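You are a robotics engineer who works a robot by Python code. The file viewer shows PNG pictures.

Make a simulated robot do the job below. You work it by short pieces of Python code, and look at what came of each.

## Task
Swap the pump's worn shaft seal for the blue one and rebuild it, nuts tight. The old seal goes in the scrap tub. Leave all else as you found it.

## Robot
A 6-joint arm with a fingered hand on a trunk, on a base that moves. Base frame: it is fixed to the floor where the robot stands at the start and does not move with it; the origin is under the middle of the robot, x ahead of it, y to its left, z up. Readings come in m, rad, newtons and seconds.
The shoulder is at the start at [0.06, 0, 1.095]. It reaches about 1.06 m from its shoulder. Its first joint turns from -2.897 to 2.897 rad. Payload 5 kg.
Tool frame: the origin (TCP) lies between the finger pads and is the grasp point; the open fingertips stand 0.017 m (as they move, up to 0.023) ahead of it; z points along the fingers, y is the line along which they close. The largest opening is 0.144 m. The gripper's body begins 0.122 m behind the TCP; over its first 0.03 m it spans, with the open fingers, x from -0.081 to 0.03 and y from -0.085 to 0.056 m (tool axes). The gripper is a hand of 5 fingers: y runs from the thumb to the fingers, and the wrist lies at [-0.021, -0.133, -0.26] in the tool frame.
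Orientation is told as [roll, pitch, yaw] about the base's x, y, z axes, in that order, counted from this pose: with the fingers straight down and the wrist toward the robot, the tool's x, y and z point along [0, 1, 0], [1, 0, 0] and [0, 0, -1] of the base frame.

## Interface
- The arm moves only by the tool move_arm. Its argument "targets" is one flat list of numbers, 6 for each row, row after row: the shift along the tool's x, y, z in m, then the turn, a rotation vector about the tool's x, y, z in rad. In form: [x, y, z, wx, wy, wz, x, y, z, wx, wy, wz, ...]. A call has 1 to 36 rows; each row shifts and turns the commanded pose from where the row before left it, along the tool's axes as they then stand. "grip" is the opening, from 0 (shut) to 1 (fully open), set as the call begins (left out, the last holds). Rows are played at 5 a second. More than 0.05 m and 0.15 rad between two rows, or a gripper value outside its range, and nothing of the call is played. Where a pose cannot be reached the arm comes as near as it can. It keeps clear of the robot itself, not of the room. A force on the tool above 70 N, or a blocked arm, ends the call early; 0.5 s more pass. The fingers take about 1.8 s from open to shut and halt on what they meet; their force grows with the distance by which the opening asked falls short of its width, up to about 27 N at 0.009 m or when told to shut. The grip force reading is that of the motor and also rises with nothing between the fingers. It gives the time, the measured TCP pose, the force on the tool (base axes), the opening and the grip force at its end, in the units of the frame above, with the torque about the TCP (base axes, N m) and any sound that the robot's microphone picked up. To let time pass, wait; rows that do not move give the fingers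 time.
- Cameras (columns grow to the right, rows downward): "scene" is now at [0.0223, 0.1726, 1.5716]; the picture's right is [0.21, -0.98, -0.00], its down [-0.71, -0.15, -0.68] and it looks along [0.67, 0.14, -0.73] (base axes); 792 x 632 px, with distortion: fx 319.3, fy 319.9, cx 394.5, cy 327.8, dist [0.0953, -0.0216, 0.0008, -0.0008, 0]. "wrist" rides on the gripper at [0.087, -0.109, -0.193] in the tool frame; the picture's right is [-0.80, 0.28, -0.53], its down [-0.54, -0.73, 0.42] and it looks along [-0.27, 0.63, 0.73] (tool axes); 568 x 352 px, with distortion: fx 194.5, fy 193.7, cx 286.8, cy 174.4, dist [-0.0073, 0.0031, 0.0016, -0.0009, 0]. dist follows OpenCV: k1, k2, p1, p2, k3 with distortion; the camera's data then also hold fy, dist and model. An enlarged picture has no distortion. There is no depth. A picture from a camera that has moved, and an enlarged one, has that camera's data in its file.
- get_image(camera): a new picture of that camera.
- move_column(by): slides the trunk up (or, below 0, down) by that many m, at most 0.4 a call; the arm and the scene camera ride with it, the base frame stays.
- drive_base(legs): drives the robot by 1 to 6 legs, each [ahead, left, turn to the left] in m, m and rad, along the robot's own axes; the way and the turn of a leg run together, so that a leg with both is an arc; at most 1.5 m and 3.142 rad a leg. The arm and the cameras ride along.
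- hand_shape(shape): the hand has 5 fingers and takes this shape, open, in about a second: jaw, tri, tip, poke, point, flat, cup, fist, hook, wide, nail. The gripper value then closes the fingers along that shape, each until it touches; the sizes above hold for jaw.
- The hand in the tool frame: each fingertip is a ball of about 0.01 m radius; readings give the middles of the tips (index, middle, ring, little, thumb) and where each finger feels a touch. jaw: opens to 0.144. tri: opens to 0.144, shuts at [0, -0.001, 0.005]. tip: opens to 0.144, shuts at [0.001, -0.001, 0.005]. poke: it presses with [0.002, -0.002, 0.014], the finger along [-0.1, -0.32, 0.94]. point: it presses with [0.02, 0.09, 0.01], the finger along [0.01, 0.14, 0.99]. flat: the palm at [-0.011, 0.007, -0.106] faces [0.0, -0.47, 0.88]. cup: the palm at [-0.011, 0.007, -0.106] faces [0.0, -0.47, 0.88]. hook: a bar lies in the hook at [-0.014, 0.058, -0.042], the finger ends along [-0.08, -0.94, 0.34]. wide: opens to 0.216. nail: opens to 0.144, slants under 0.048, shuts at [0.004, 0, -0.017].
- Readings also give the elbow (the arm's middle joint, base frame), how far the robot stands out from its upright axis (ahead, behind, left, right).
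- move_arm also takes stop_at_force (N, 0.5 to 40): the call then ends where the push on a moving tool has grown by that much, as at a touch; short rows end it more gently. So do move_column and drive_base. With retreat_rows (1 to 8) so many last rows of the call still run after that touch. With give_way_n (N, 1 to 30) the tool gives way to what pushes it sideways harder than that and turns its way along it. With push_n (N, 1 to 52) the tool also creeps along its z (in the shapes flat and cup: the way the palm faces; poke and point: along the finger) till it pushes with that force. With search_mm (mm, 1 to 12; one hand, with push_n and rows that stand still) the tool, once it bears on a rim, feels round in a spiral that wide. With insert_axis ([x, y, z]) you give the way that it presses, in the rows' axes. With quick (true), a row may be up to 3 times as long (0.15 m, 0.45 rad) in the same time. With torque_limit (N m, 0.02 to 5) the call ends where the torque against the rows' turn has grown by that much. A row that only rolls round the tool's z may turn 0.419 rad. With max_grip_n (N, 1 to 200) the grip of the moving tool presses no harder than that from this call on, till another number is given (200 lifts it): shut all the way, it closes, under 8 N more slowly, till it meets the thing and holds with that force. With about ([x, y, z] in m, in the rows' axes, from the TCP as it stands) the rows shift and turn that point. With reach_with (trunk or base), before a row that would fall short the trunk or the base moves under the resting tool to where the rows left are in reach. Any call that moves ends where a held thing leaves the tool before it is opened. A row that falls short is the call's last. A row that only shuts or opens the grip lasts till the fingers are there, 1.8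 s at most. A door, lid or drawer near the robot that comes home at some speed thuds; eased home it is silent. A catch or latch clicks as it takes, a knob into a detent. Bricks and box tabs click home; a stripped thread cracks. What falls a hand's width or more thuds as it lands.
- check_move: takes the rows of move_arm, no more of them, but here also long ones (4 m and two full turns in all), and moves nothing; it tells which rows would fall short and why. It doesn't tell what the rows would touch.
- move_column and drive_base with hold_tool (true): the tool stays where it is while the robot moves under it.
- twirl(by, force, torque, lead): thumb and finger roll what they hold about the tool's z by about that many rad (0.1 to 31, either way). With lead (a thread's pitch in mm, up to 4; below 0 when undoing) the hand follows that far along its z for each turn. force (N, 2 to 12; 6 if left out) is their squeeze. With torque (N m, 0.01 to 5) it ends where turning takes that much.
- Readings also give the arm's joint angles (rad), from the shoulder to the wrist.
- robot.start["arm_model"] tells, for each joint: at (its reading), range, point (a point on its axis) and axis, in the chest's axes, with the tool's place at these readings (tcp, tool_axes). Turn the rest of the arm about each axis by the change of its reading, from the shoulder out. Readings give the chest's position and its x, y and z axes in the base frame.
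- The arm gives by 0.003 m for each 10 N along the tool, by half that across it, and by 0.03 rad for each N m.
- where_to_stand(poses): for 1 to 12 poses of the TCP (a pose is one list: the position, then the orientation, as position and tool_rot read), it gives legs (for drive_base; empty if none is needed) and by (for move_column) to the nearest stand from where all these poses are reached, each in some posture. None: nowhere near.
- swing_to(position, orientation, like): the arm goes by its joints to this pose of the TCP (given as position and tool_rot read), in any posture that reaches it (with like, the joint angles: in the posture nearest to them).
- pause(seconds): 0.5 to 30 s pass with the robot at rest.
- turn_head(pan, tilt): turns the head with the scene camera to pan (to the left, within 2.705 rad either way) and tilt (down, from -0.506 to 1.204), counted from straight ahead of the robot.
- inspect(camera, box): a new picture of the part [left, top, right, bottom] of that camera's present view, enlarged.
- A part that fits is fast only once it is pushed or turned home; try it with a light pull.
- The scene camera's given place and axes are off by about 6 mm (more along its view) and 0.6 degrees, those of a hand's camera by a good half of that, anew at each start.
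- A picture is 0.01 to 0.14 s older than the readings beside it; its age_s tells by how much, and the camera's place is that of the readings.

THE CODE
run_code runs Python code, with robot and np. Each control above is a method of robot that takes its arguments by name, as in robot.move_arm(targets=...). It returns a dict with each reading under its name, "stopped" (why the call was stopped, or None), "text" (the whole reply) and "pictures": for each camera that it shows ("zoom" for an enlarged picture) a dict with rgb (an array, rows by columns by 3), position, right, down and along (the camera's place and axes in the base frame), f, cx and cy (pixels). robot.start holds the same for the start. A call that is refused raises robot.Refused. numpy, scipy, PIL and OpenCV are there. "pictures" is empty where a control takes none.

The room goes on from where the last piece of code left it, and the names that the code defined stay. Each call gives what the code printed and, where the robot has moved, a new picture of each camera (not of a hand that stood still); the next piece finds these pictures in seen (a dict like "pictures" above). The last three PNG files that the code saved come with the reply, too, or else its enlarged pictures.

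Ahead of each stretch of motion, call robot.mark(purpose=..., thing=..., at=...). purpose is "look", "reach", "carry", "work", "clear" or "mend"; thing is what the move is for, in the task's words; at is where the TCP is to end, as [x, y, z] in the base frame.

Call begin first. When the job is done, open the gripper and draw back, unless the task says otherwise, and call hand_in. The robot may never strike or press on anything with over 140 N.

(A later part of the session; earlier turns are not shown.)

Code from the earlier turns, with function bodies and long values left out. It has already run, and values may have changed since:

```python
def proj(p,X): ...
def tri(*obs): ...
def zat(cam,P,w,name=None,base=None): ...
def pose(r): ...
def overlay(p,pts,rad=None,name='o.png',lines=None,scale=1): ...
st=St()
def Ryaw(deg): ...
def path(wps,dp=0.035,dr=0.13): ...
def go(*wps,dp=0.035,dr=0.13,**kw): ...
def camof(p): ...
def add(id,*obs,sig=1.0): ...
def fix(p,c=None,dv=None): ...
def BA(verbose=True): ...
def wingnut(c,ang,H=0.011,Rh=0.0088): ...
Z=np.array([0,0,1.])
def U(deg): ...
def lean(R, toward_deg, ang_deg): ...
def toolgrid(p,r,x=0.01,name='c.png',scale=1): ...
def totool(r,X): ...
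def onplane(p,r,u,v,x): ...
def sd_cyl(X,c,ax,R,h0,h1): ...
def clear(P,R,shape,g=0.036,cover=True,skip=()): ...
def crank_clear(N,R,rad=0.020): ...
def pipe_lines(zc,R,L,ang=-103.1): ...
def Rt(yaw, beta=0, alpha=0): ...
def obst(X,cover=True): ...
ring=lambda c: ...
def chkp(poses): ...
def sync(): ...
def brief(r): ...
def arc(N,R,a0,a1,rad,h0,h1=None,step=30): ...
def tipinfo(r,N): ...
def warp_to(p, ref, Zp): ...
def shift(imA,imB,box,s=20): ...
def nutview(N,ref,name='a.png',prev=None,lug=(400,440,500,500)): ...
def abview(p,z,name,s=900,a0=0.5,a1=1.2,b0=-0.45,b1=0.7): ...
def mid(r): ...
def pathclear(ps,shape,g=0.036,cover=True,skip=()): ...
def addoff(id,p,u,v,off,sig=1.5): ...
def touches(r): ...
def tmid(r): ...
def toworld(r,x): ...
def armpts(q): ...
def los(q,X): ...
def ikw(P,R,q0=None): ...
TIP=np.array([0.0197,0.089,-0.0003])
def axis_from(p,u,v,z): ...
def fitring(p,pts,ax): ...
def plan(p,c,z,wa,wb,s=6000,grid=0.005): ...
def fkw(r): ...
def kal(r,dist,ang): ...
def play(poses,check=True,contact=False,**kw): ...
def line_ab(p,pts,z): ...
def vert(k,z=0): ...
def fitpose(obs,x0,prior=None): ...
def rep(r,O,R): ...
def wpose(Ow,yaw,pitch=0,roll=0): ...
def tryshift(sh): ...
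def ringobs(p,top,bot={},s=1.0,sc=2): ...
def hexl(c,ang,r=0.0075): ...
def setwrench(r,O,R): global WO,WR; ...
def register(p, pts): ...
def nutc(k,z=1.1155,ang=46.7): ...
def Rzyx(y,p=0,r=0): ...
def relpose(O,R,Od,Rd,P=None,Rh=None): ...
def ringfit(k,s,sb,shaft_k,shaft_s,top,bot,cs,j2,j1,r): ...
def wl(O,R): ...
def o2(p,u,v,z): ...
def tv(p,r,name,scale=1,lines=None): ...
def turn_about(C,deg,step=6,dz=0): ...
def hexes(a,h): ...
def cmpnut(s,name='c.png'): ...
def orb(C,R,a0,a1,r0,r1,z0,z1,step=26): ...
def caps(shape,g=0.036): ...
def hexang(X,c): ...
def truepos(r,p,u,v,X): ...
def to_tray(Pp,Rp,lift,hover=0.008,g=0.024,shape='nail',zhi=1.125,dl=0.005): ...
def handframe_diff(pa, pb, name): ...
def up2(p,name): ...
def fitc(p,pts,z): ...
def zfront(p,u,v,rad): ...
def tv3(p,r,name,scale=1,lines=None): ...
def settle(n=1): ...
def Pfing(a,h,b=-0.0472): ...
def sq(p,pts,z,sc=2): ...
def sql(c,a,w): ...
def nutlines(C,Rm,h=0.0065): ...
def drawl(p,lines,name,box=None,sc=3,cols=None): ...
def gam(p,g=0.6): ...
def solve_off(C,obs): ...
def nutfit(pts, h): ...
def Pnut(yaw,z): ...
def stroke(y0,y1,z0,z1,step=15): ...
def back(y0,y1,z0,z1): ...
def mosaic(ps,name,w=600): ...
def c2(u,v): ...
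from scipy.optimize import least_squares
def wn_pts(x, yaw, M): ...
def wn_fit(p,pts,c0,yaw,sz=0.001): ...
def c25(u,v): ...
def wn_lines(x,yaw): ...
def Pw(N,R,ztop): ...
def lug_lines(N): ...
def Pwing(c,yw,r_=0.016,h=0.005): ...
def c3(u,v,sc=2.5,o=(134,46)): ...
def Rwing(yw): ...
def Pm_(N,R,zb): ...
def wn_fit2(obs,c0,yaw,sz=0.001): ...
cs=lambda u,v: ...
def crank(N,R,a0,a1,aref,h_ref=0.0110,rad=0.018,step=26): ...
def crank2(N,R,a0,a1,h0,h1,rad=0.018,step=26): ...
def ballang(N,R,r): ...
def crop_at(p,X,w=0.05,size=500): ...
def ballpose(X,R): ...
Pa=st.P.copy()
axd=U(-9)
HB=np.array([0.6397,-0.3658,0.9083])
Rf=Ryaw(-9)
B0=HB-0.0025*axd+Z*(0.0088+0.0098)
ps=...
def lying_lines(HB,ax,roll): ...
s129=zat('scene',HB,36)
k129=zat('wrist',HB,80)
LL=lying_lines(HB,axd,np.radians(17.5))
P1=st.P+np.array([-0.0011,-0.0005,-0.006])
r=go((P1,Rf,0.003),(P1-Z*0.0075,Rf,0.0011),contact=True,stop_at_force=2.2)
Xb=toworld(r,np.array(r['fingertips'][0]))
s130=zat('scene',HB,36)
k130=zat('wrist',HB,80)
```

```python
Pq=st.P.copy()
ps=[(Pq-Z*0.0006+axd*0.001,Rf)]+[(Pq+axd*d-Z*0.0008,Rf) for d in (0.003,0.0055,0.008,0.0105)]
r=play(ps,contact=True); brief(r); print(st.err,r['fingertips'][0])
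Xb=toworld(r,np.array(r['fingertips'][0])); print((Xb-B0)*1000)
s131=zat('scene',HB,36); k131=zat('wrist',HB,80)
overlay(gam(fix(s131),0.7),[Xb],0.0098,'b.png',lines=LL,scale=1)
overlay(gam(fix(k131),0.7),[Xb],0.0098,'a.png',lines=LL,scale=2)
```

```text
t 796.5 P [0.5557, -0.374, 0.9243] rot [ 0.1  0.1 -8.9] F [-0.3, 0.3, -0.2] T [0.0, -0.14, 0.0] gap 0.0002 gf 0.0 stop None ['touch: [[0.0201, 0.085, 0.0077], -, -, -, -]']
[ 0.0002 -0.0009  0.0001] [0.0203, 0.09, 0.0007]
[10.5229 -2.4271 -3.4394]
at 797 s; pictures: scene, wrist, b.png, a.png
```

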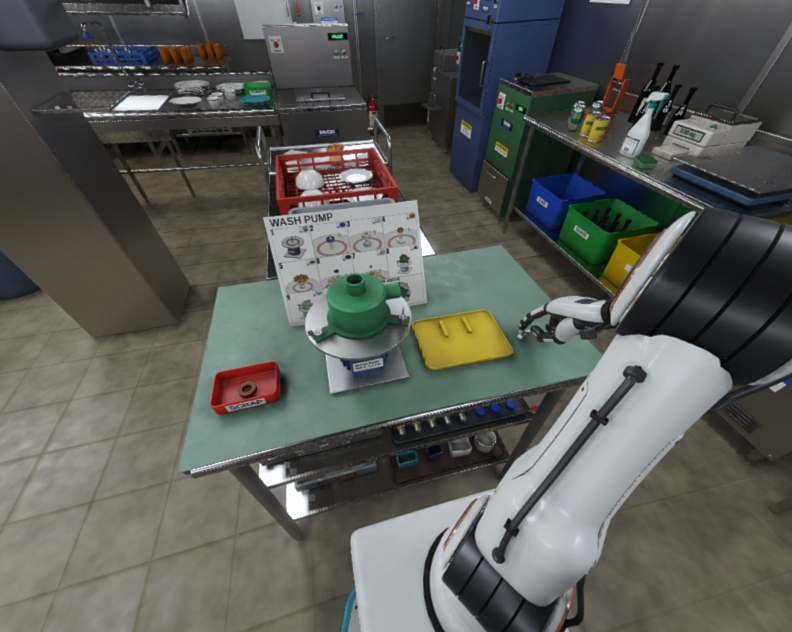

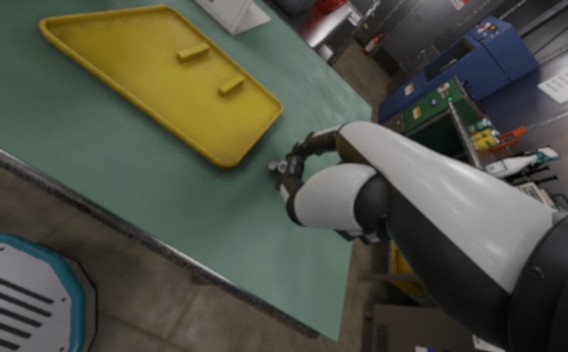

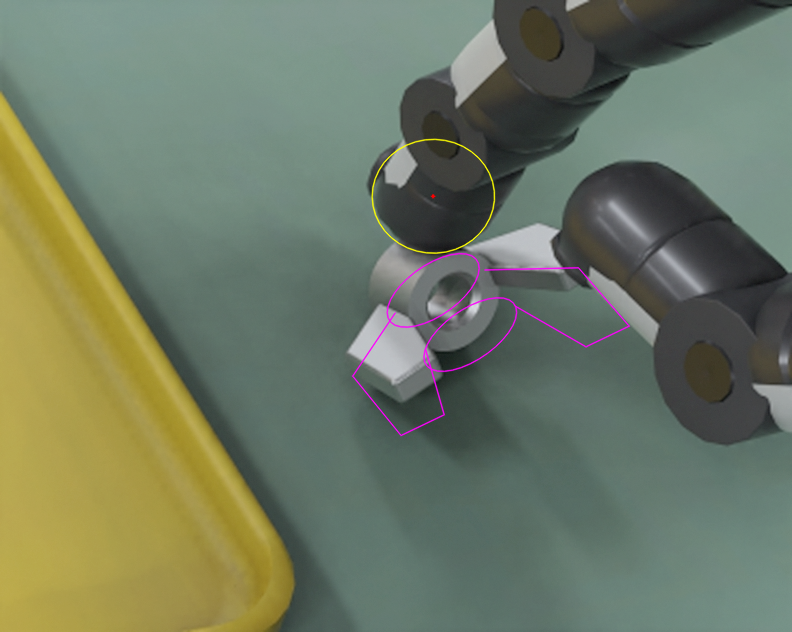

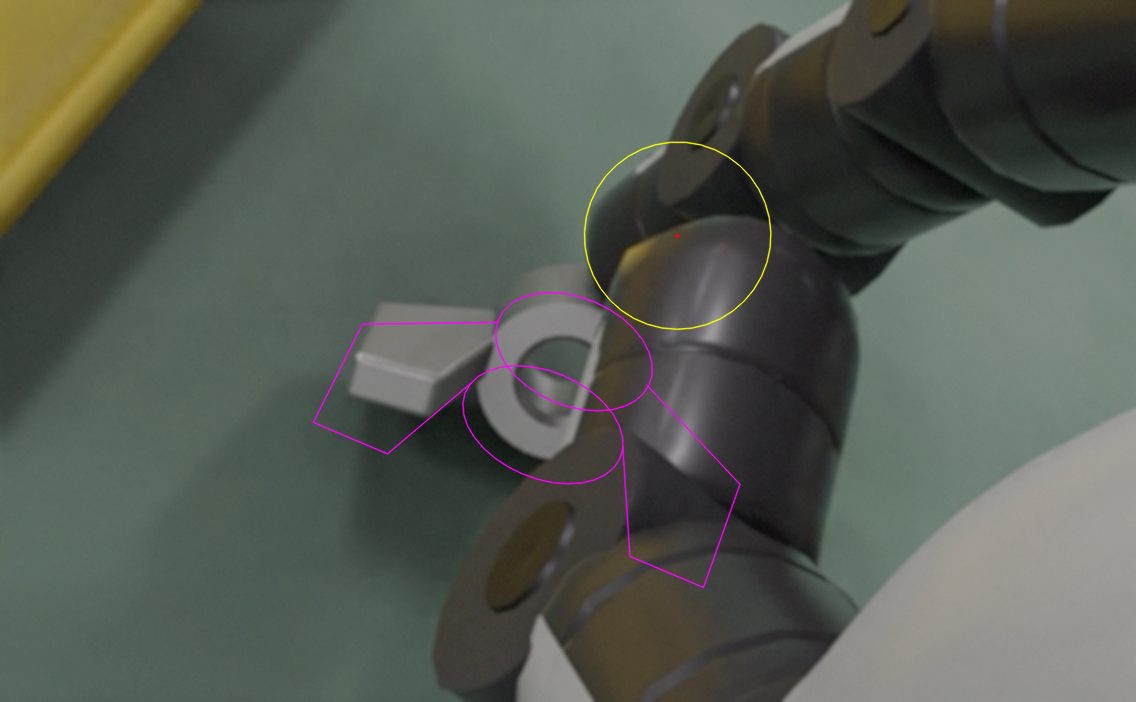

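```python
ps=[(Pq+axd*d+Z*z,Rf) for d,z in ((0.013,-0.0009),(0.0155,-0.0014),(0.018,-0.0022),(0.0202,-0.0028),(0.0225,-0.003),(0.026,-0.002),(0.030,0.003),(0.034,0.014),(0.04,0.03))]
r=play(ps,contact=True); brief(r)
s132=zat('scene',HB+axd*0.01,44,'b.png'); k132=zat('wrist',HB+axd*0.01,90,'a.png')
```

```text
t 799.0 P [0.5836, -0.3771, 0.9555] rot [-0.1  0.3 -8.8] F [-1.0, 0.4, 0.1] T [0.03, -0.04, -0.02] gap 0.0002 gf 0.1 stop None []
at 799 s; pictures: scene, wrist, b.png, a.png
```

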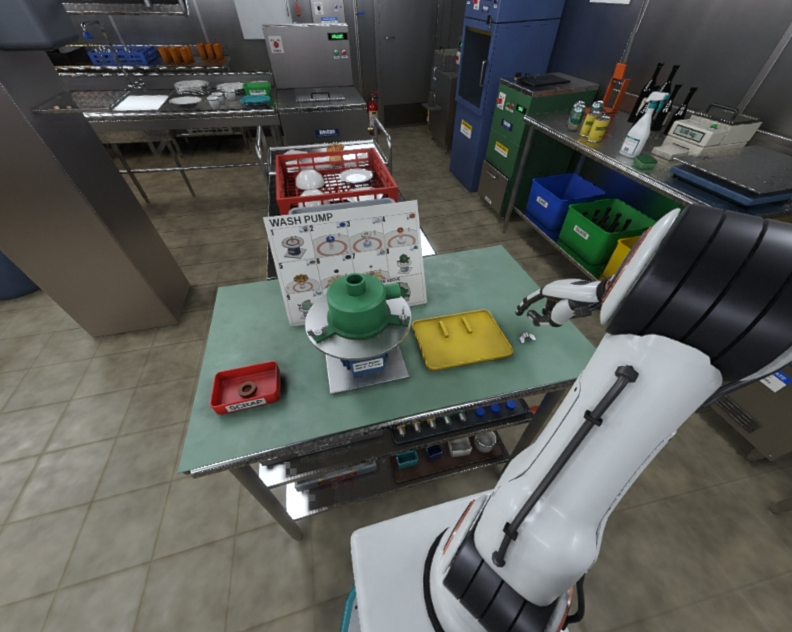

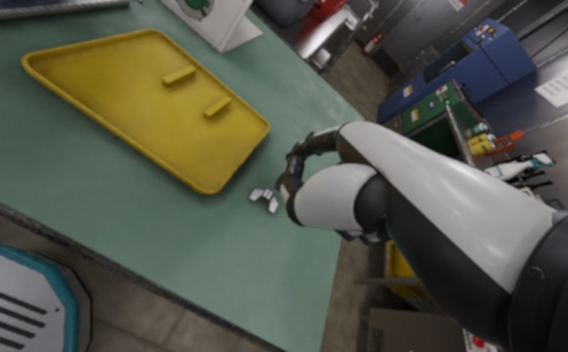

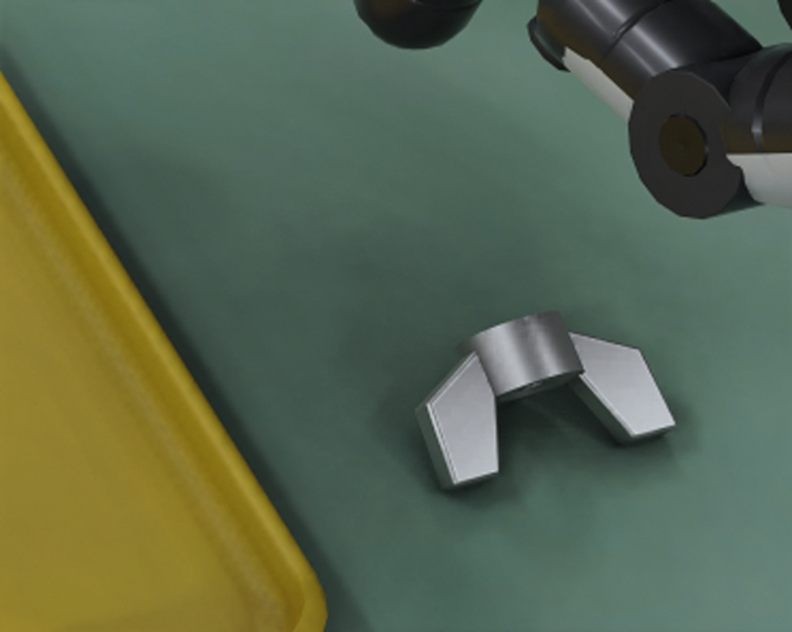

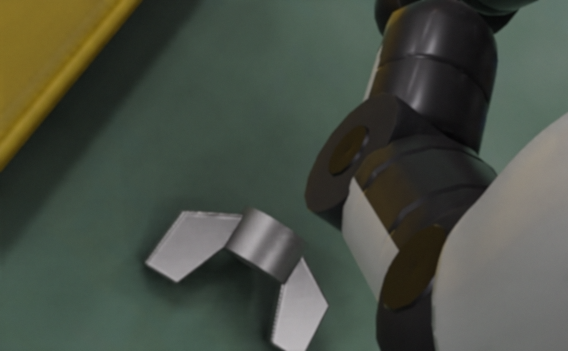

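```python
Fw,Fs=fix(k132),fix(s132); PT={}
for nm,w,s in (('Lo',(146,261),(453,486)),('Li',(177,282),(499,472)),('Lw',(183,211),(426,403)),('Ri',(272,339),(632,436)),('Rw',(328,305),(639,349))):
    X,e=tri((Fw,*w),(Fs,*s)); PT[nm]=X; print(nm,X,e)
def lie_pts(x,M):
    # x: T (table contact under the hub's top edge) xy, heading of the foot direction, rise angle th (deg); M rows: (r,h,n)
    e2=U(x[2]); th=np.radians(x[3]); e=e2*np.cos(th)-Z*np.sin(th); n=e2*np.sin(th)+Z*np.cos(th); w=np.cross(Z,e2)
    T=np.r_[x[:2],0.8995]; M=np.atleast_2d(M)
    return T+np.outer(M[:,0],w)+np.outer(0.011-M[:,1],e)+np.outer(0.0088+M[:,2],n)
ML=np.array([[21.4,24,2.15],[13.3,24,2.15],[21.4,9.6,2.15],[-13.3,24,2.15],[-21.4,9.6,2.15],[-21.4,24,2.15]])/1000
uw=np.array([(146,261),(177,282),(183,211),(272,339),(328,305)]); us=np.array([(453,486),(499,472),(426,403),(632,436),(639,349),(675,427)])
f=lambda x: np.r_[(proj(Fw,lie_pts(x,ML[:5]))-uw).ravel(),(proj(Fs,lie_pts(x,ML))-us).ravel()]
s=least_squares(f,[0.615,-0.37,-9,-27],x_scale=[.001,.001,1,1]); xl=s.x; print(xl,s.fun.round(1))
def lie_lines(x):
    th=np.linspace(0,2*np.pi,33); L=[lie_pts(x,np.c_[0.0088*np.cos(th),h+0*th,0.0088*np.sin(th)]) for h in (0,0.011)]
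    for s_ in (1,-1): L.append(lie_pts(x,np.array([[s_*r_,h,0.00215] for r_,h in ((0.0085,0.002),(0.0214,0.0096),(0.0214,0.024),(0.0133,0.024),(0.0085,0.011))])))
    return L
drawl(gam(Fs,0.7),lie_lines(xl),'a.png',(380,270,720,520),sc=2)
```

```text
Lo [ 0.6141 -0.34    0.9056] [0.0006, 0.0006]
Li [ 0.612  -0.3479  0.9068] [0.0004, 0.0004]
Lw [ 0.626  -0.3427  0.9129] [0.0002, 0.0002]
Ri [ 0.6077 -0.3736  0.9067] [0.0006, 0.0006]
Rw [ 0.6179 -0.3824  0.914 ] [0.0003, 0.0003]
[  0.6262  -0.3649 -10.4784 -21.4583] [ 2.   4.5  1.   2.5 -0.9  0.6  1.4  5.8  4.   4.1  0.6 -3.3 -3.4 -0.2 -7.8  2.8  0.3  0.2 -1.6  0.6 -1.3 -1.6]
at 799 s; pictures: a.png
```

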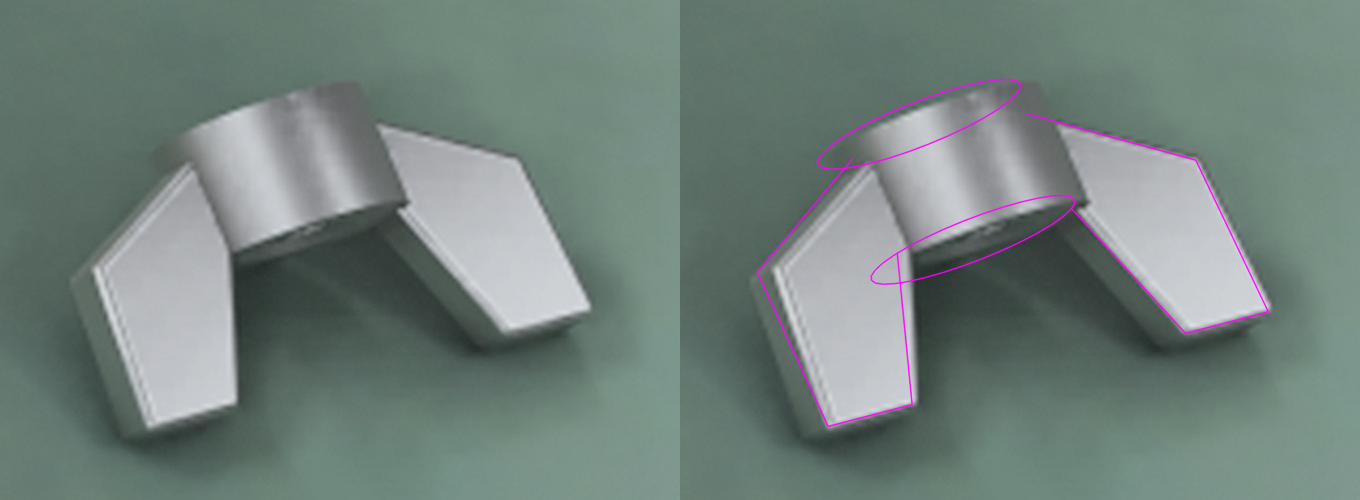

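```python
sol=[]
for F_,M_,u_ in ((Fw,ML[:5],uw),(Fs,ML,us)):
    s=least_squares(lambda x: (proj(F_,lie_pts(np.r_[x,-27],M_))-u_).ravel(),xl[:3],x_scale=[.001,.001,1]); print(s.x,s.fun.round(1)); sol.append(s.x)
xl=np.r_[np.mean(sol,0),-27]; axd=U(xl[2]); T0=np.r_[xl[:2],0.8995]; Rf=Ryaw(xl[2])
B0=T0-0.0049*axd+Z*0.02715
ps=path([(ballpose(B0+Z*0.02+axd*0.012,Rf),Rf,0.025),(ballpose(B0+Z*0.009,Rf),Rf,0.009),(ballpose(B0+Z*0.005,Rf),Rf,0.004)])
r=play(ps,contact=True); brief(r); print(st.err,r['fingertips'][0])
Xb=toworld(r,np.array(r['fingertips'][0])); print((Xb-B0)*1000)
s133=zat('scene',T0+Z*0.012,36); k133=zat('wrist',T0+Z*0.012,80)
overlay(gam(fix(s133),0.7),[Xb],0.0098,'b.png',lines=lie_lines(xl),scale=1)
overlay(gam(fix(k133),0.7),[Xb],0.0098,'a.png',lines=lie_lines(xl),scale=2)
```

```text
[  0.6282  -0.3648 -10.0757] [ 0.4  1.5 -0.7 -0.9 -1.8 -2.4 -0.6  1.5  3.2  0. ]
[  0.6273  -0.3663 -10.1231] [ 2.3 -1.7 -2.   1.1 -2.6  2.   0.9  0.9  2.5 -1.3 -1.  -1. ]
t 800.4 P [0.5314, -0.3685, 0.9317] rot [ 0.   0.2 -9.9] F [0.1, -0.1, -0.6] T [0.0, 0.0, -0.01] gap 0.0002 gf 0.1 stop None []
[-0.0004 -0.      0.0003] [0.0187, 0.0883, 0.0002]
[-1.2982 -0.5909  4.5851]
at 800 s; pictures: scene, wrist, b.png, a.png
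```

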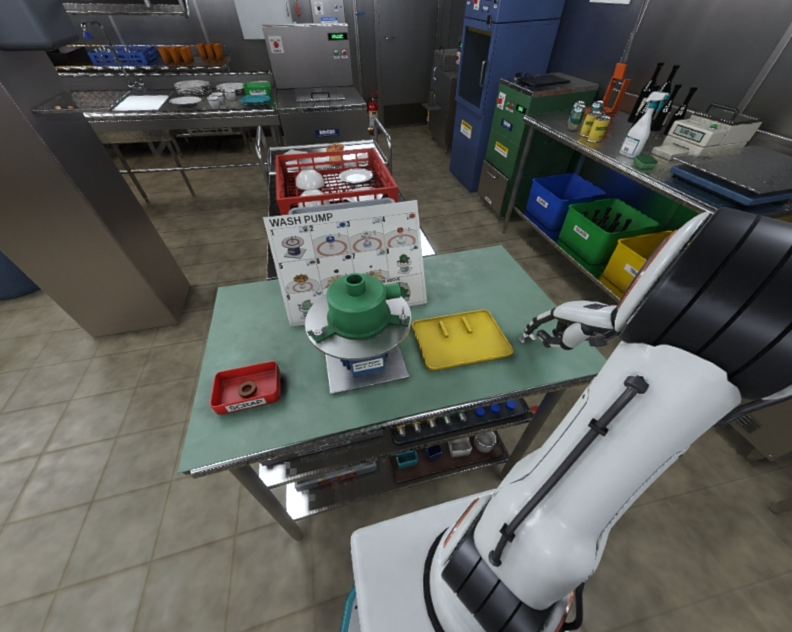

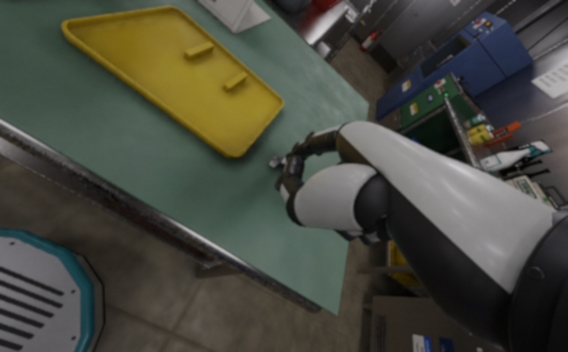

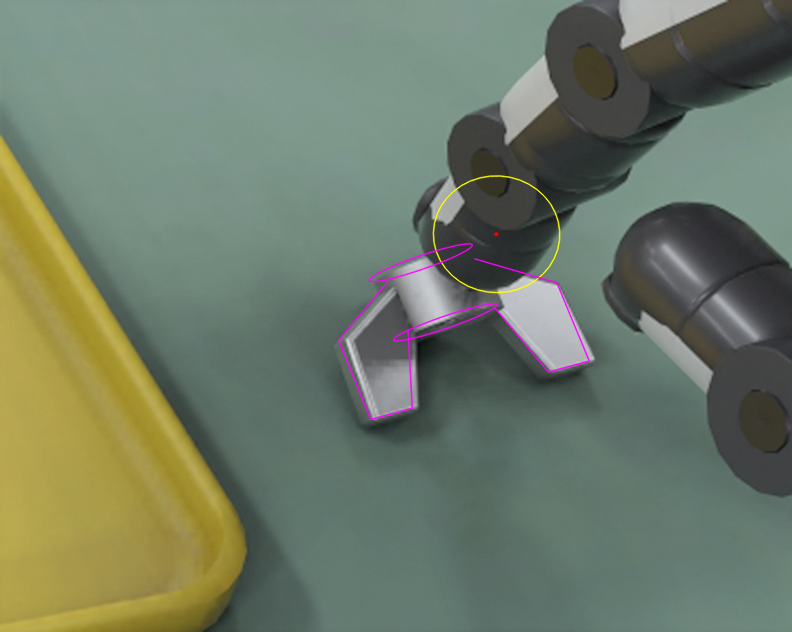

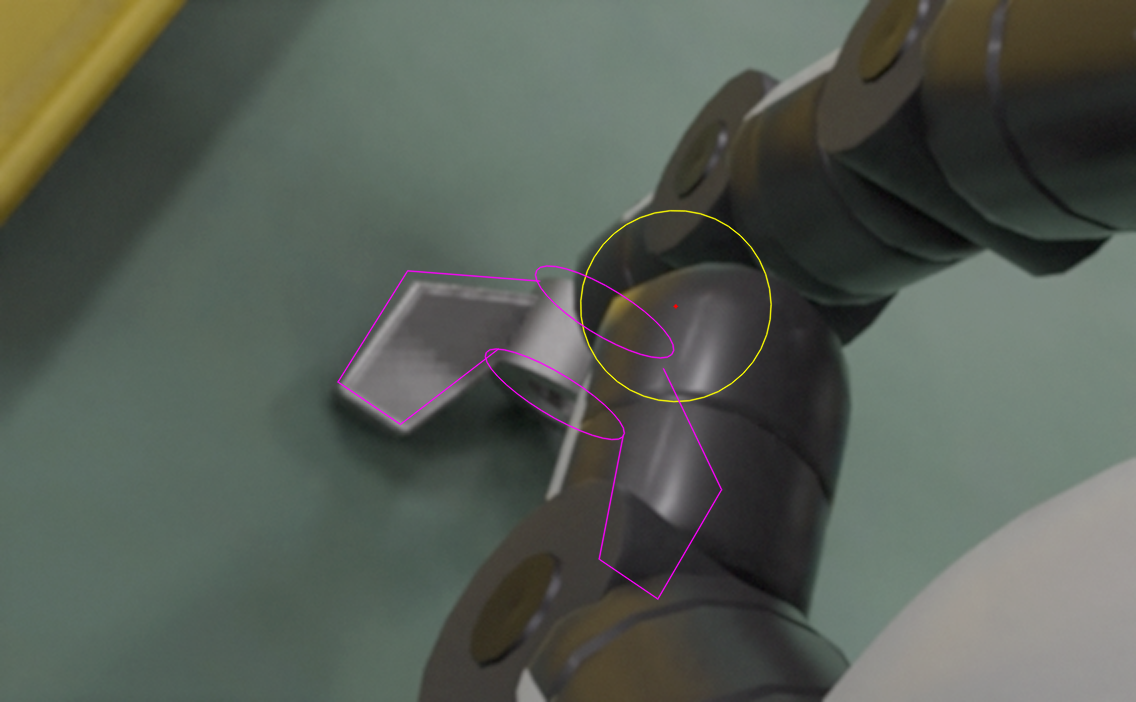

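```python
P1=st.P-axd*0.0005-Z*0.002
r=go((P1,Rf,0.002),(P1-Z*0.007,Rf,0.001),contact=True,stop_at_force=2.4); brief(r); print(st.err,r['fingertips'][0])
Xb=pose(r)[0]+Rf@TIP; print('ball-B0',(Xb-B0)*1000)
Pq=st.P.copy()
prof=[(-4.9,27.15),(-0.2,27.0),(3.85,26.4),(7.7,27.7),(12.2,28.6),(17.6,28.5),(22.8,27.1),(27.5,24.35),(30.1,21.9),(32.3,19)]
px_,pz_=np.array(prof).T
def rollpose(d,pen): return (Pq+axd*(d+4.9)/1000+Z*((np.interp(d,px_,pz_)-27.15-pen)/1000),Rf)
s134=zat('scene',T0+Z*0.012,36)
ps=[rollpose(d,p) for d,p in ((-4,0.7),(-2,1.1),(0.5,1.2),(3,1.2),(5.5,1.2),(8,1.2),(10.5,1.2),(13,1.2))]
r=play(ps,contact=True); brief(r); print(st.err)
s135=zat('scene',T0+Z*0.012,36); k135=zat('wrist',T0+Z*0.012,80)
mosaic([s134,s135],'b.png',700); mosaic([k135],'a.png',900)
```

```text
t 802.6 P [0.5314, -0.3683, 0.9263] rot [  0.1  -0.3 -10. ] F [-0.2, -1.3, 2.0] T [0.02, -0.2, -0.02] gap 0.1365 gf 0.0 stop stopped in row 8: the force on the tool changed by as much as was asked; the commanded pose now lies on the row's line, as far along as the tool got ['touch: [[0.0194, 0.0922, 0.0071], -, -, -, -]', "stopped in row 8: the force on the tool changed by as much as was asked; the commanded pose now lies on the row's line, as far along as the tool got"]
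[0.0001 0.0001 0.    ] [0.0193, 0.0879, 0.0007]
ball-B0 [-0.4227  0.176  -0.05  ]
t 804.7 P [0.5497, -0.3707, 0.9272] rot [ 0.   0.  -9.9] F [0.5, 0.0, -0.2] T [0.0, -0.01, -0.01] gap 0.1365 gf 0.0 stop None []
[0.0007 0.0008 0.0007]
at 805 s; pictures: scene, wrist, b.png, a.png
```

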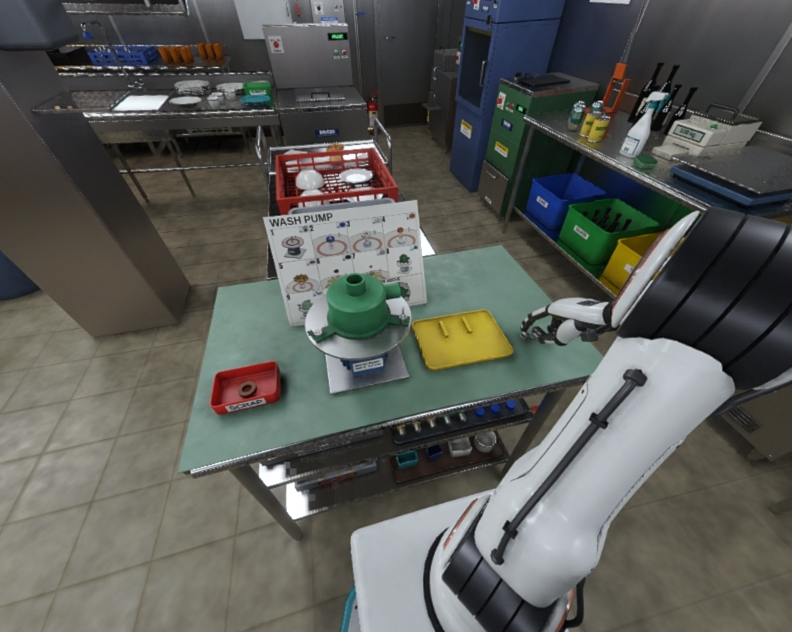

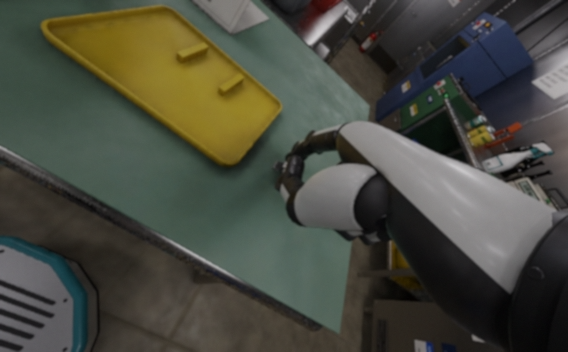

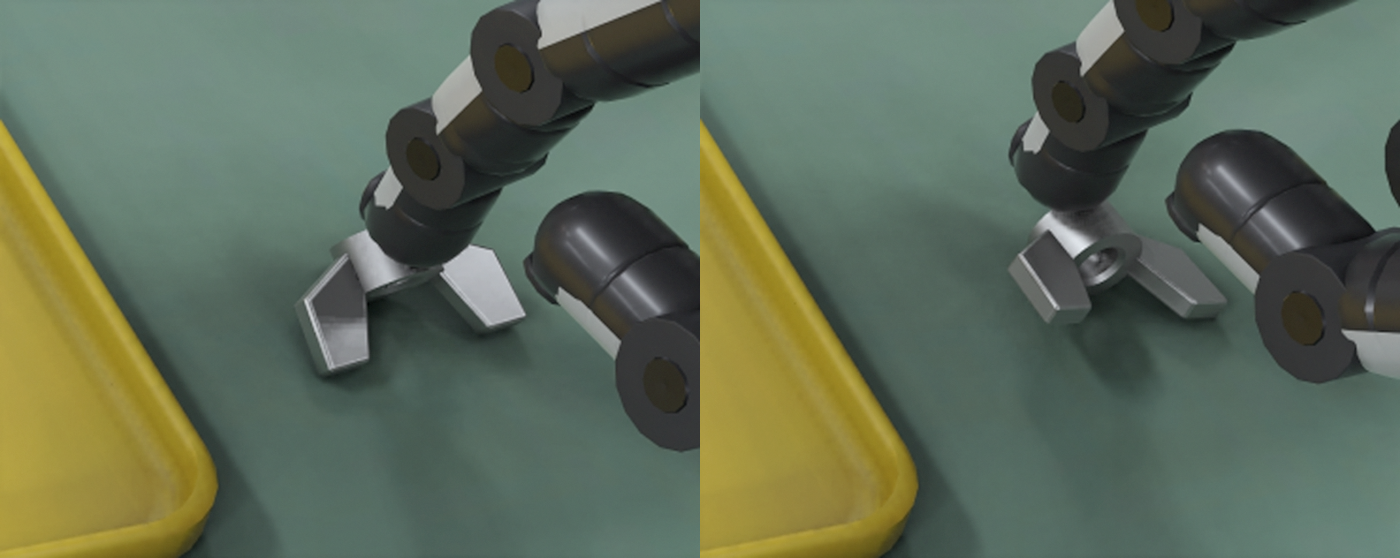

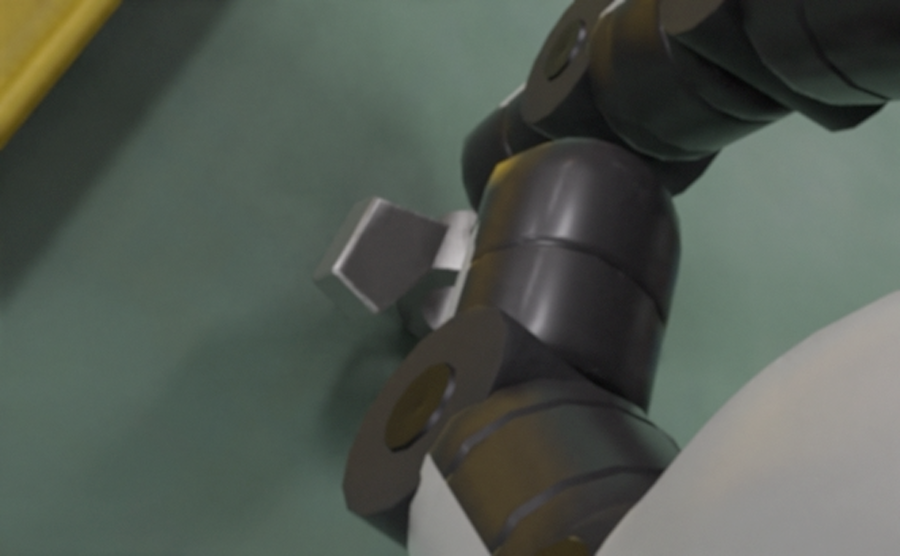

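```python
def gen_pts(x,M):
    # x: hub-foot centre xyz, heading of the foot direction, rise angle, roll ; M rows (r,h,n)
    e2=U(x[3]); th=np.radians(x[4]); ro=np.radians(x[5]); e=e2*np.cos(th)-Z*np.sin(th); n=e2*np.sin(th)+Z*np.cos(th); w=np.cross(Z,e2)
    w,n=w*np.cos(ro)+n*np.sin(ro),n*np.cos(ro)-w*np.sin(ro); M=np.atleast_2d(M)
    return x[:3]+np.outer(M[:,0],w)-np.outer(M[:,1],e)+np.outer(M[:,2],n)
def gen_lines(x):
    th=np.linspace(0,2*np.pi,33); L=[gen_pts(x,np.c_[0.0088*np.cos(th),h+0*th,0.0088*np.sin(th)]) for h in (0,0.011)]
    for s_ in (1,-1): L.append(gen_pts(x,np.array([[s_*r_,h,0.00215] for r_,h in ((0.0085,0.002),(0.0214,0.0096),(0.0214,0.024),(0.0133,0.024),(0.0085,0.011))])))
    return L
def gen_fit(obs,x0):
    def full(y): return np.r_[y[:2],0.8995+0.0088*np.cos(np.radians(y[3])),y[2:]]
    f=lambda y: np.concatenate([(proj(p,gen_pts(full(y),np.array(M)/1000))-np.array(u)).ravel() for p,M,u in obs])
    s=least_squares(f,x0,x_scale=[.001,.001,1,1,1]); print(full(s.x).round(4),s.fun.round(1)); return full(s.x)
Lo,Li,Lw,Ri,Rw,Ro,HC=[21.4,24,2.15],[13.3,24,2.15],[21.4,9.6,2.15],[-13.3,24,2.15],[-21.4,9.6,2.15],[-21.4,24,2.15],[0,11,0]
xa=gen_fit([(fix(s131),[Lo,Li,Lw,Rw,HC],[(394,384),(435,362),(348,351),(540,224),(454,303)]),(fix(k131),[Lo,Li,Lw],[(356/2,354/2),(436/2,379/2),(380/2,304/2)])],[0.64,-0.366,-9,30,-17])
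print('first try: pivot',xa[:3]-0.0088*np.sin(np.radians(xa[4]))*U(xa[3]),'was',HB)
k=792/700
xb=gen_fit([(fix(s135),[Lo,Li,Lw,Ri,Ro,HC],[((1057-700)*k,310*k),((1090-700)*k,302*k),((1021-700)*k,254*k),((1196-700)*k,308*k),((1227-700)*k,298*k),((1110-700)*k,261*k)]),(fix(k135),[Lo,Li,Lw],[(334*568/900,271*568/900),(376*568/900,311*568/900),(378*568/900,198*568/900)])],[0.636,-0.366,-9,0,17])
Xb=pose(r)[0]+Rf@TIP; print('ball',Xb,((Xb-xb[:3])@U(xb[3])*1000).round(1),((Xb-xb[:3])@U(xb[3]+90)*1000).round(1),(Xb[2]-0.8995)*1000)
drawl(gam(fix(s135),0.7),gen_lines(xb),'a.png',(300,170,640,420),sc=2)
drawl(gam(fix(s131),0.7),gen_lines(xa),'b.png',(300,170,640,420),sc=2)
```

```text
[  0.6439  -0.3654   0.9076  -8.4861  23.7003 -19.9922] [ 3.6  3.   1.4 -0.9 -4.3  4.8  5.6 -2.6 -0.4 -2.1  1.3 -0.4  0.6 -1.7 -2.2 -7.1]
first try: pivot [ 0.6404 -0.3648  0.9076] was [ 0.6397 -0.3658  0.9083]
[  0.6378  -0.3728   0.9083 -12.3541  -3.3294  14.8362] [-0.1 -0.2  0.1  7.2 -2.8 -0.4  2.1 -5.1  3.6  4.6 -7.7  2.2  3.7  0.2  3.4  1.3  2.7 -2.7]
ball [ 0.6408 -0.3669  0.9275] 1.6 6.4 28.000000000000025
at 805 s; pictures: a.png, b.png
```

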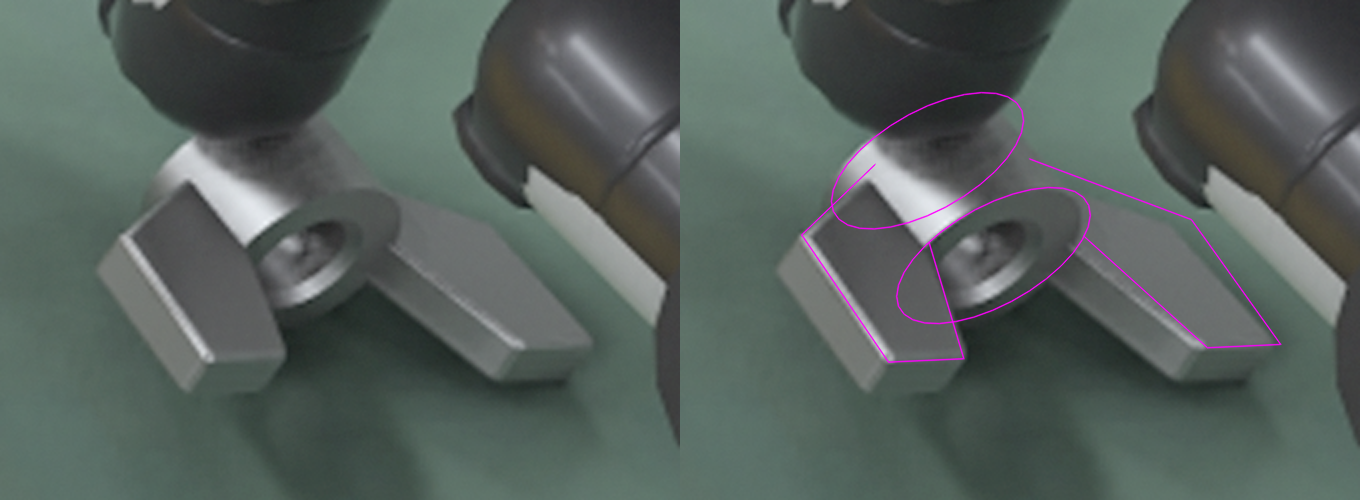

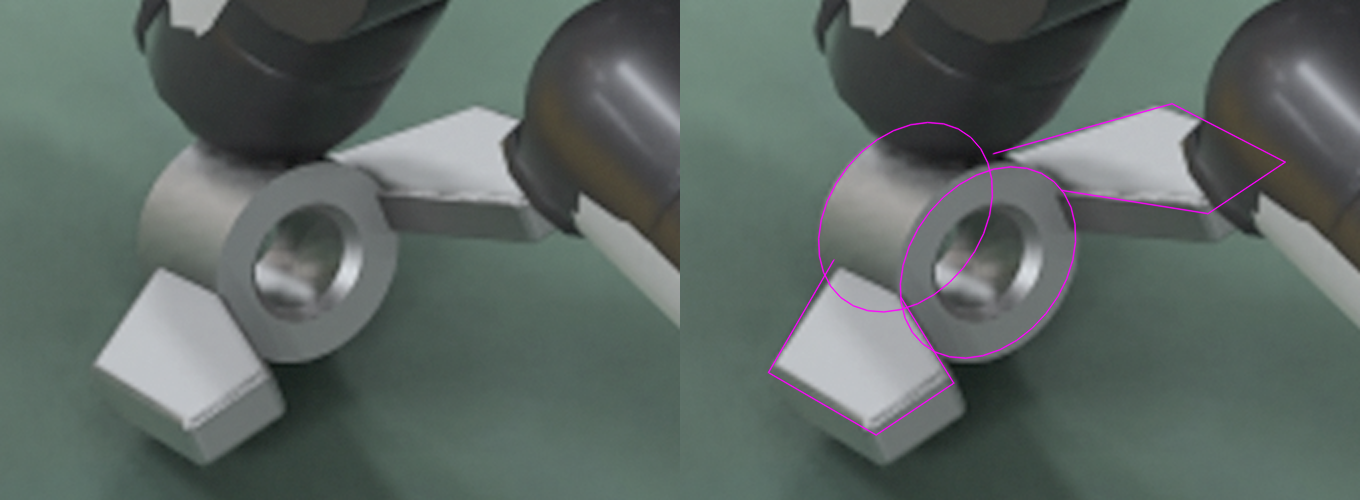

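```python
def flat_fit(obs,x0,roll):
    full=lambda y: np.r_[y[:2],0.9083,y[2],0,roll]
    f=lambda y: np.concatenate([(proj(p,gen_pts(full(y),np.array(M)/1000))-np.array(u)).ravel() for p,M,u in obs])
    s=least_squares(f,x0,x_scale=[.001,.001,1]); print(full(s.x).round(4),s.fun.round(1)); return full(s.x)
q=lambda u,v: (300+u/2,170+v/2)
os_=(fix(s135),[Lo,Li,Lw,Ri,Ro,HC],[q(209,359),q(284,353),q(119,238),q(517,346),q(592,340),q(323,254)])
ow=(fix(k135),[Lo,Li,Lw],[(334*568/900,271*568/900),(376*568/900,311*568/900),(378*568/900,198*568/900)])
x1=flat_fit([os_],[0.638,-0.372,-10],17.5); x2=flat_fit([ow],[0.638,-0.372,-10],17.5); xb=flat_fit([os_,ow],[0.638,-0.372,-10],17.5)
axd=U(xb[3]); Rf=Ryaw(xb[3]); B0=xb[:3]-0.0098*axd+Z*0.0176
ps=path([(st.P+Z*0.005-axd*0.003,st.R,0.006),(ballpose(B0+Z*0.0045,Rf)-st.err*np.array([.5,.5,0]),Rf,0.005)])
r=play(ps,contact=True); brief(r); print(st.err)
Xb=pose(r)[0]+pose(r)[1]@TIP; print('ball-B0',(Xb-B0)*1000)
s136=zat('scene',xb[:3],36); k136=zat('wrist',xb[:3],80)
overlay(gam(fix(s136),0.7),[Xb],0.0098,'b.png',lines=gen_lines(xb),scale=1)
overlay(gam(fix(k136),0.7),[Xb],0.0098,'a.png',lines=gen_lines(xb),scale=2)
```

```text
[  0.6374  -0.3709   0.9083 -10.4784   0.      17.5   ] [ 3.4 -3.1  2.1 -0.8  1.  -2.5  2.3  0.6 -0.2  2.9 -8.8  3. ]
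[  0.635   -0.3713   0.9083 -13.7357   0.      17.5   ] [ 1.  -0.9 -0.8  2.2 -0.2 -1.4]
[  0.6372  -0.3706   0.9083 -10.0829   0.      17.5   ] [ 4.2 -1.3  2.6  0.8  1.2 -0.6  2.3  1.4 -0.3  3.5 -8.9  4.3  4.2 -2.1  3.  -0.8 -0.8 -5.1]
t 805.8 P [0.5369, -0.3726, 0.9309] rot [ 0.   0.  -9.9] F [-0.2, -0.3, 0.2] T [-0.02, 0.0, -0.01] gap 0.1365 gf 0.1 stop None []
[0.0008 0.0005 0.0008]
ball-B0 [0.4391 0.3958 5.3   ]
at 806 s; pictures: scene, wrist, b.png, a.png
```

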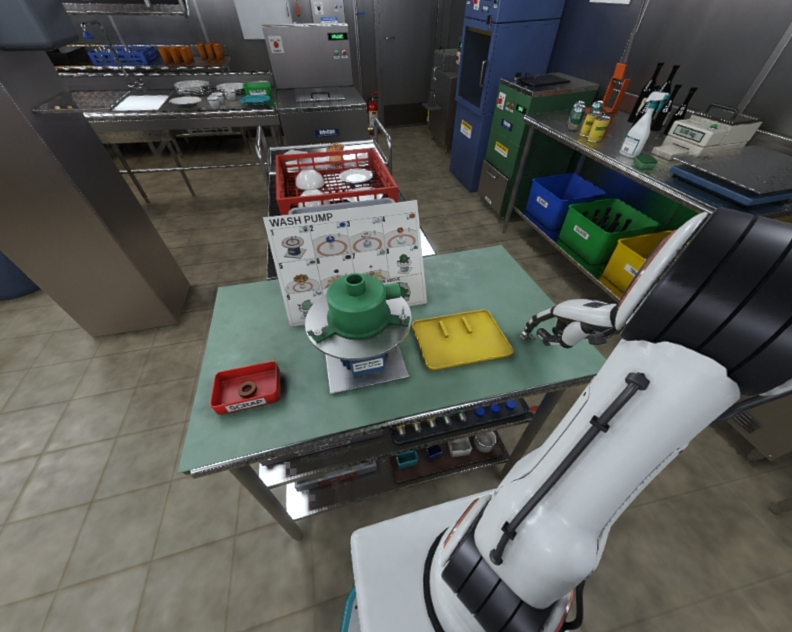

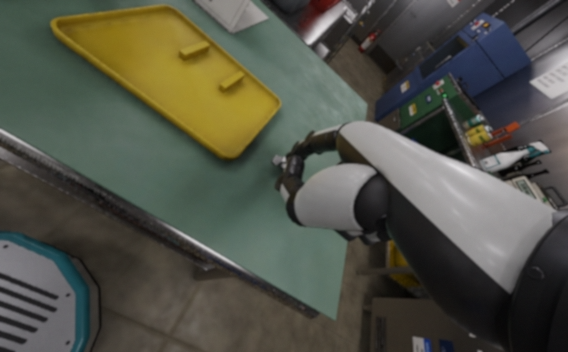

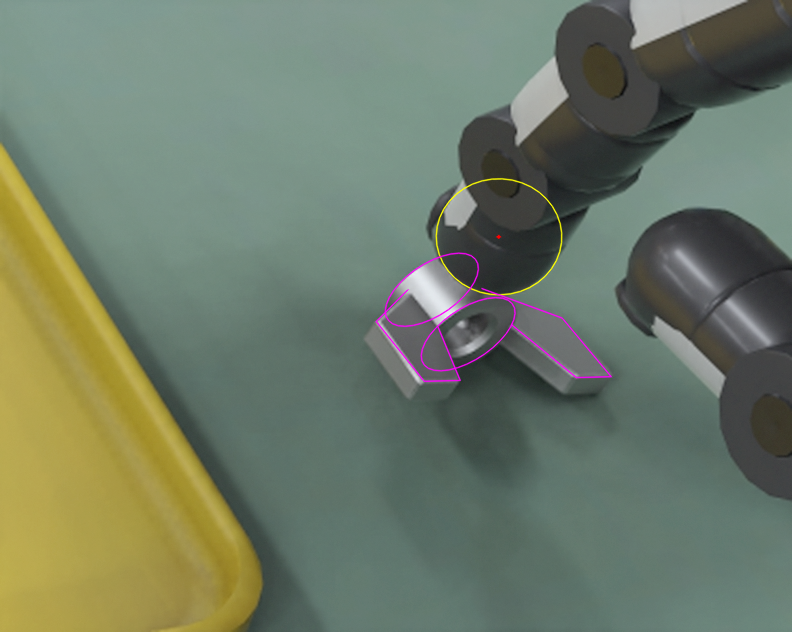

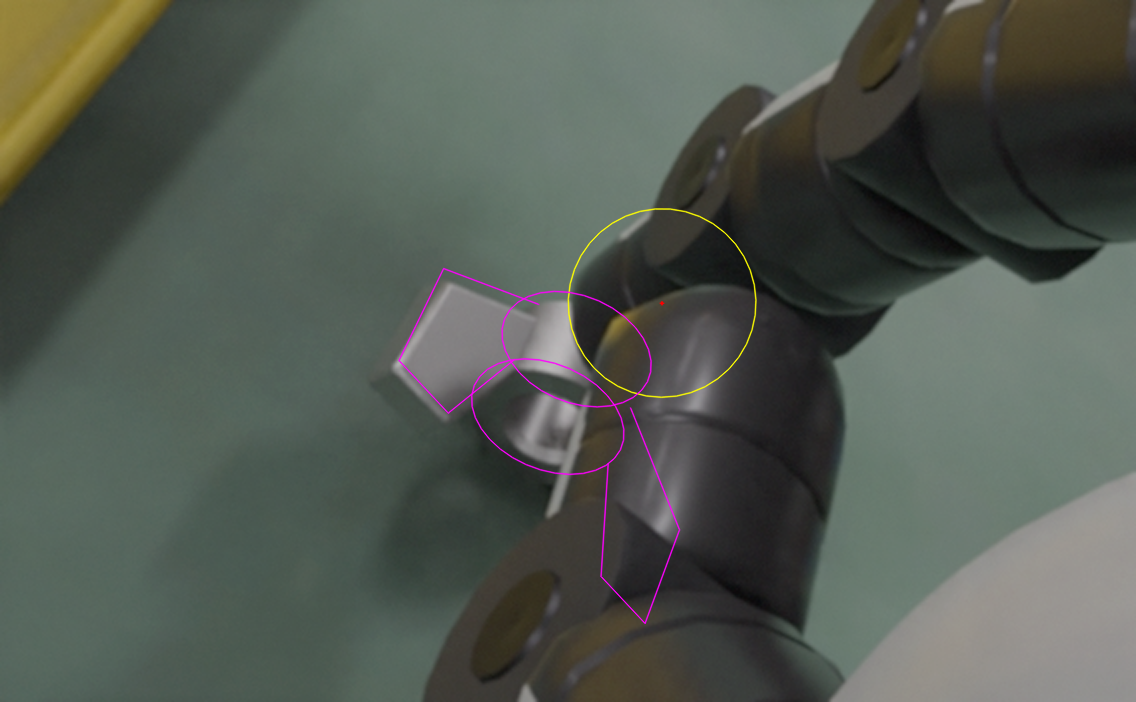

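```python
P1=st.P-axd*0.0007-U(xb[3]+90)*0.0004-Z*0.0025
r=go((P1,Rf,0.0025),(P1-Z*0.007,Rf,0.001),contact=True,stop_at_force=2.2); brief(r); print(st.err)
Xb=pose(r)[0]+pose(r)[1]@TIP; print('ball-B0',(Xb-B0)*1000)
Pq=st.P.copy()
if r['stopped']:
    ps=[(Pq+axd*d/1000+Z*z/1000,Rf) for d,z in ((0.5,-0.9),(6,-0.2),(13,-0.4),(20,-2.6),(26,-5.2),(31,-5.5),(36,0),(40,14),(44,30))]
    r=play(ps,contact=True); brief(r)
s137=zat('scene',xb[:3]+axd*0.005,44,'b.png'); k137=zat('wrist',xb[:3]+axd*0.005,100,'a.png')
```

```text
t 807.9 P [0.5359, -0.3735, 0.9251] rot [ 0.  -0.1 -9.9] F [-0.2, -0.4, 0.9] T [0.0, -0.09, 0.01] gap 0.0001 gf 0.1 stop stopped in row 8: the force on the tool changed by as much as was asked; the commanded pose now lies on the row's line, as far along as the tool got ['touch: [[0.0193, 0.0888, 0.0092], -, -, -, -]', "stopped in row 8: the force on the tool changed by as much as was asked; the commanded pose now lies on the row's line, as far along as the tool got"]
[ 0.0006 -0.0001 -0.    ]
ball-B0 [-0.5617 -0.5041 -0.322 ]
t 810.1 P [0.5797, -0.3818, 0.9566] rot [ 0.   0.  -9.8] F [0.0, -0.3, -0.3] T [-0.03, 0.02, 0.02] gap 0.1363 gf 0.0 stop None []
at 810 s; pictures: scene, wrist, b.png, a.png
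```

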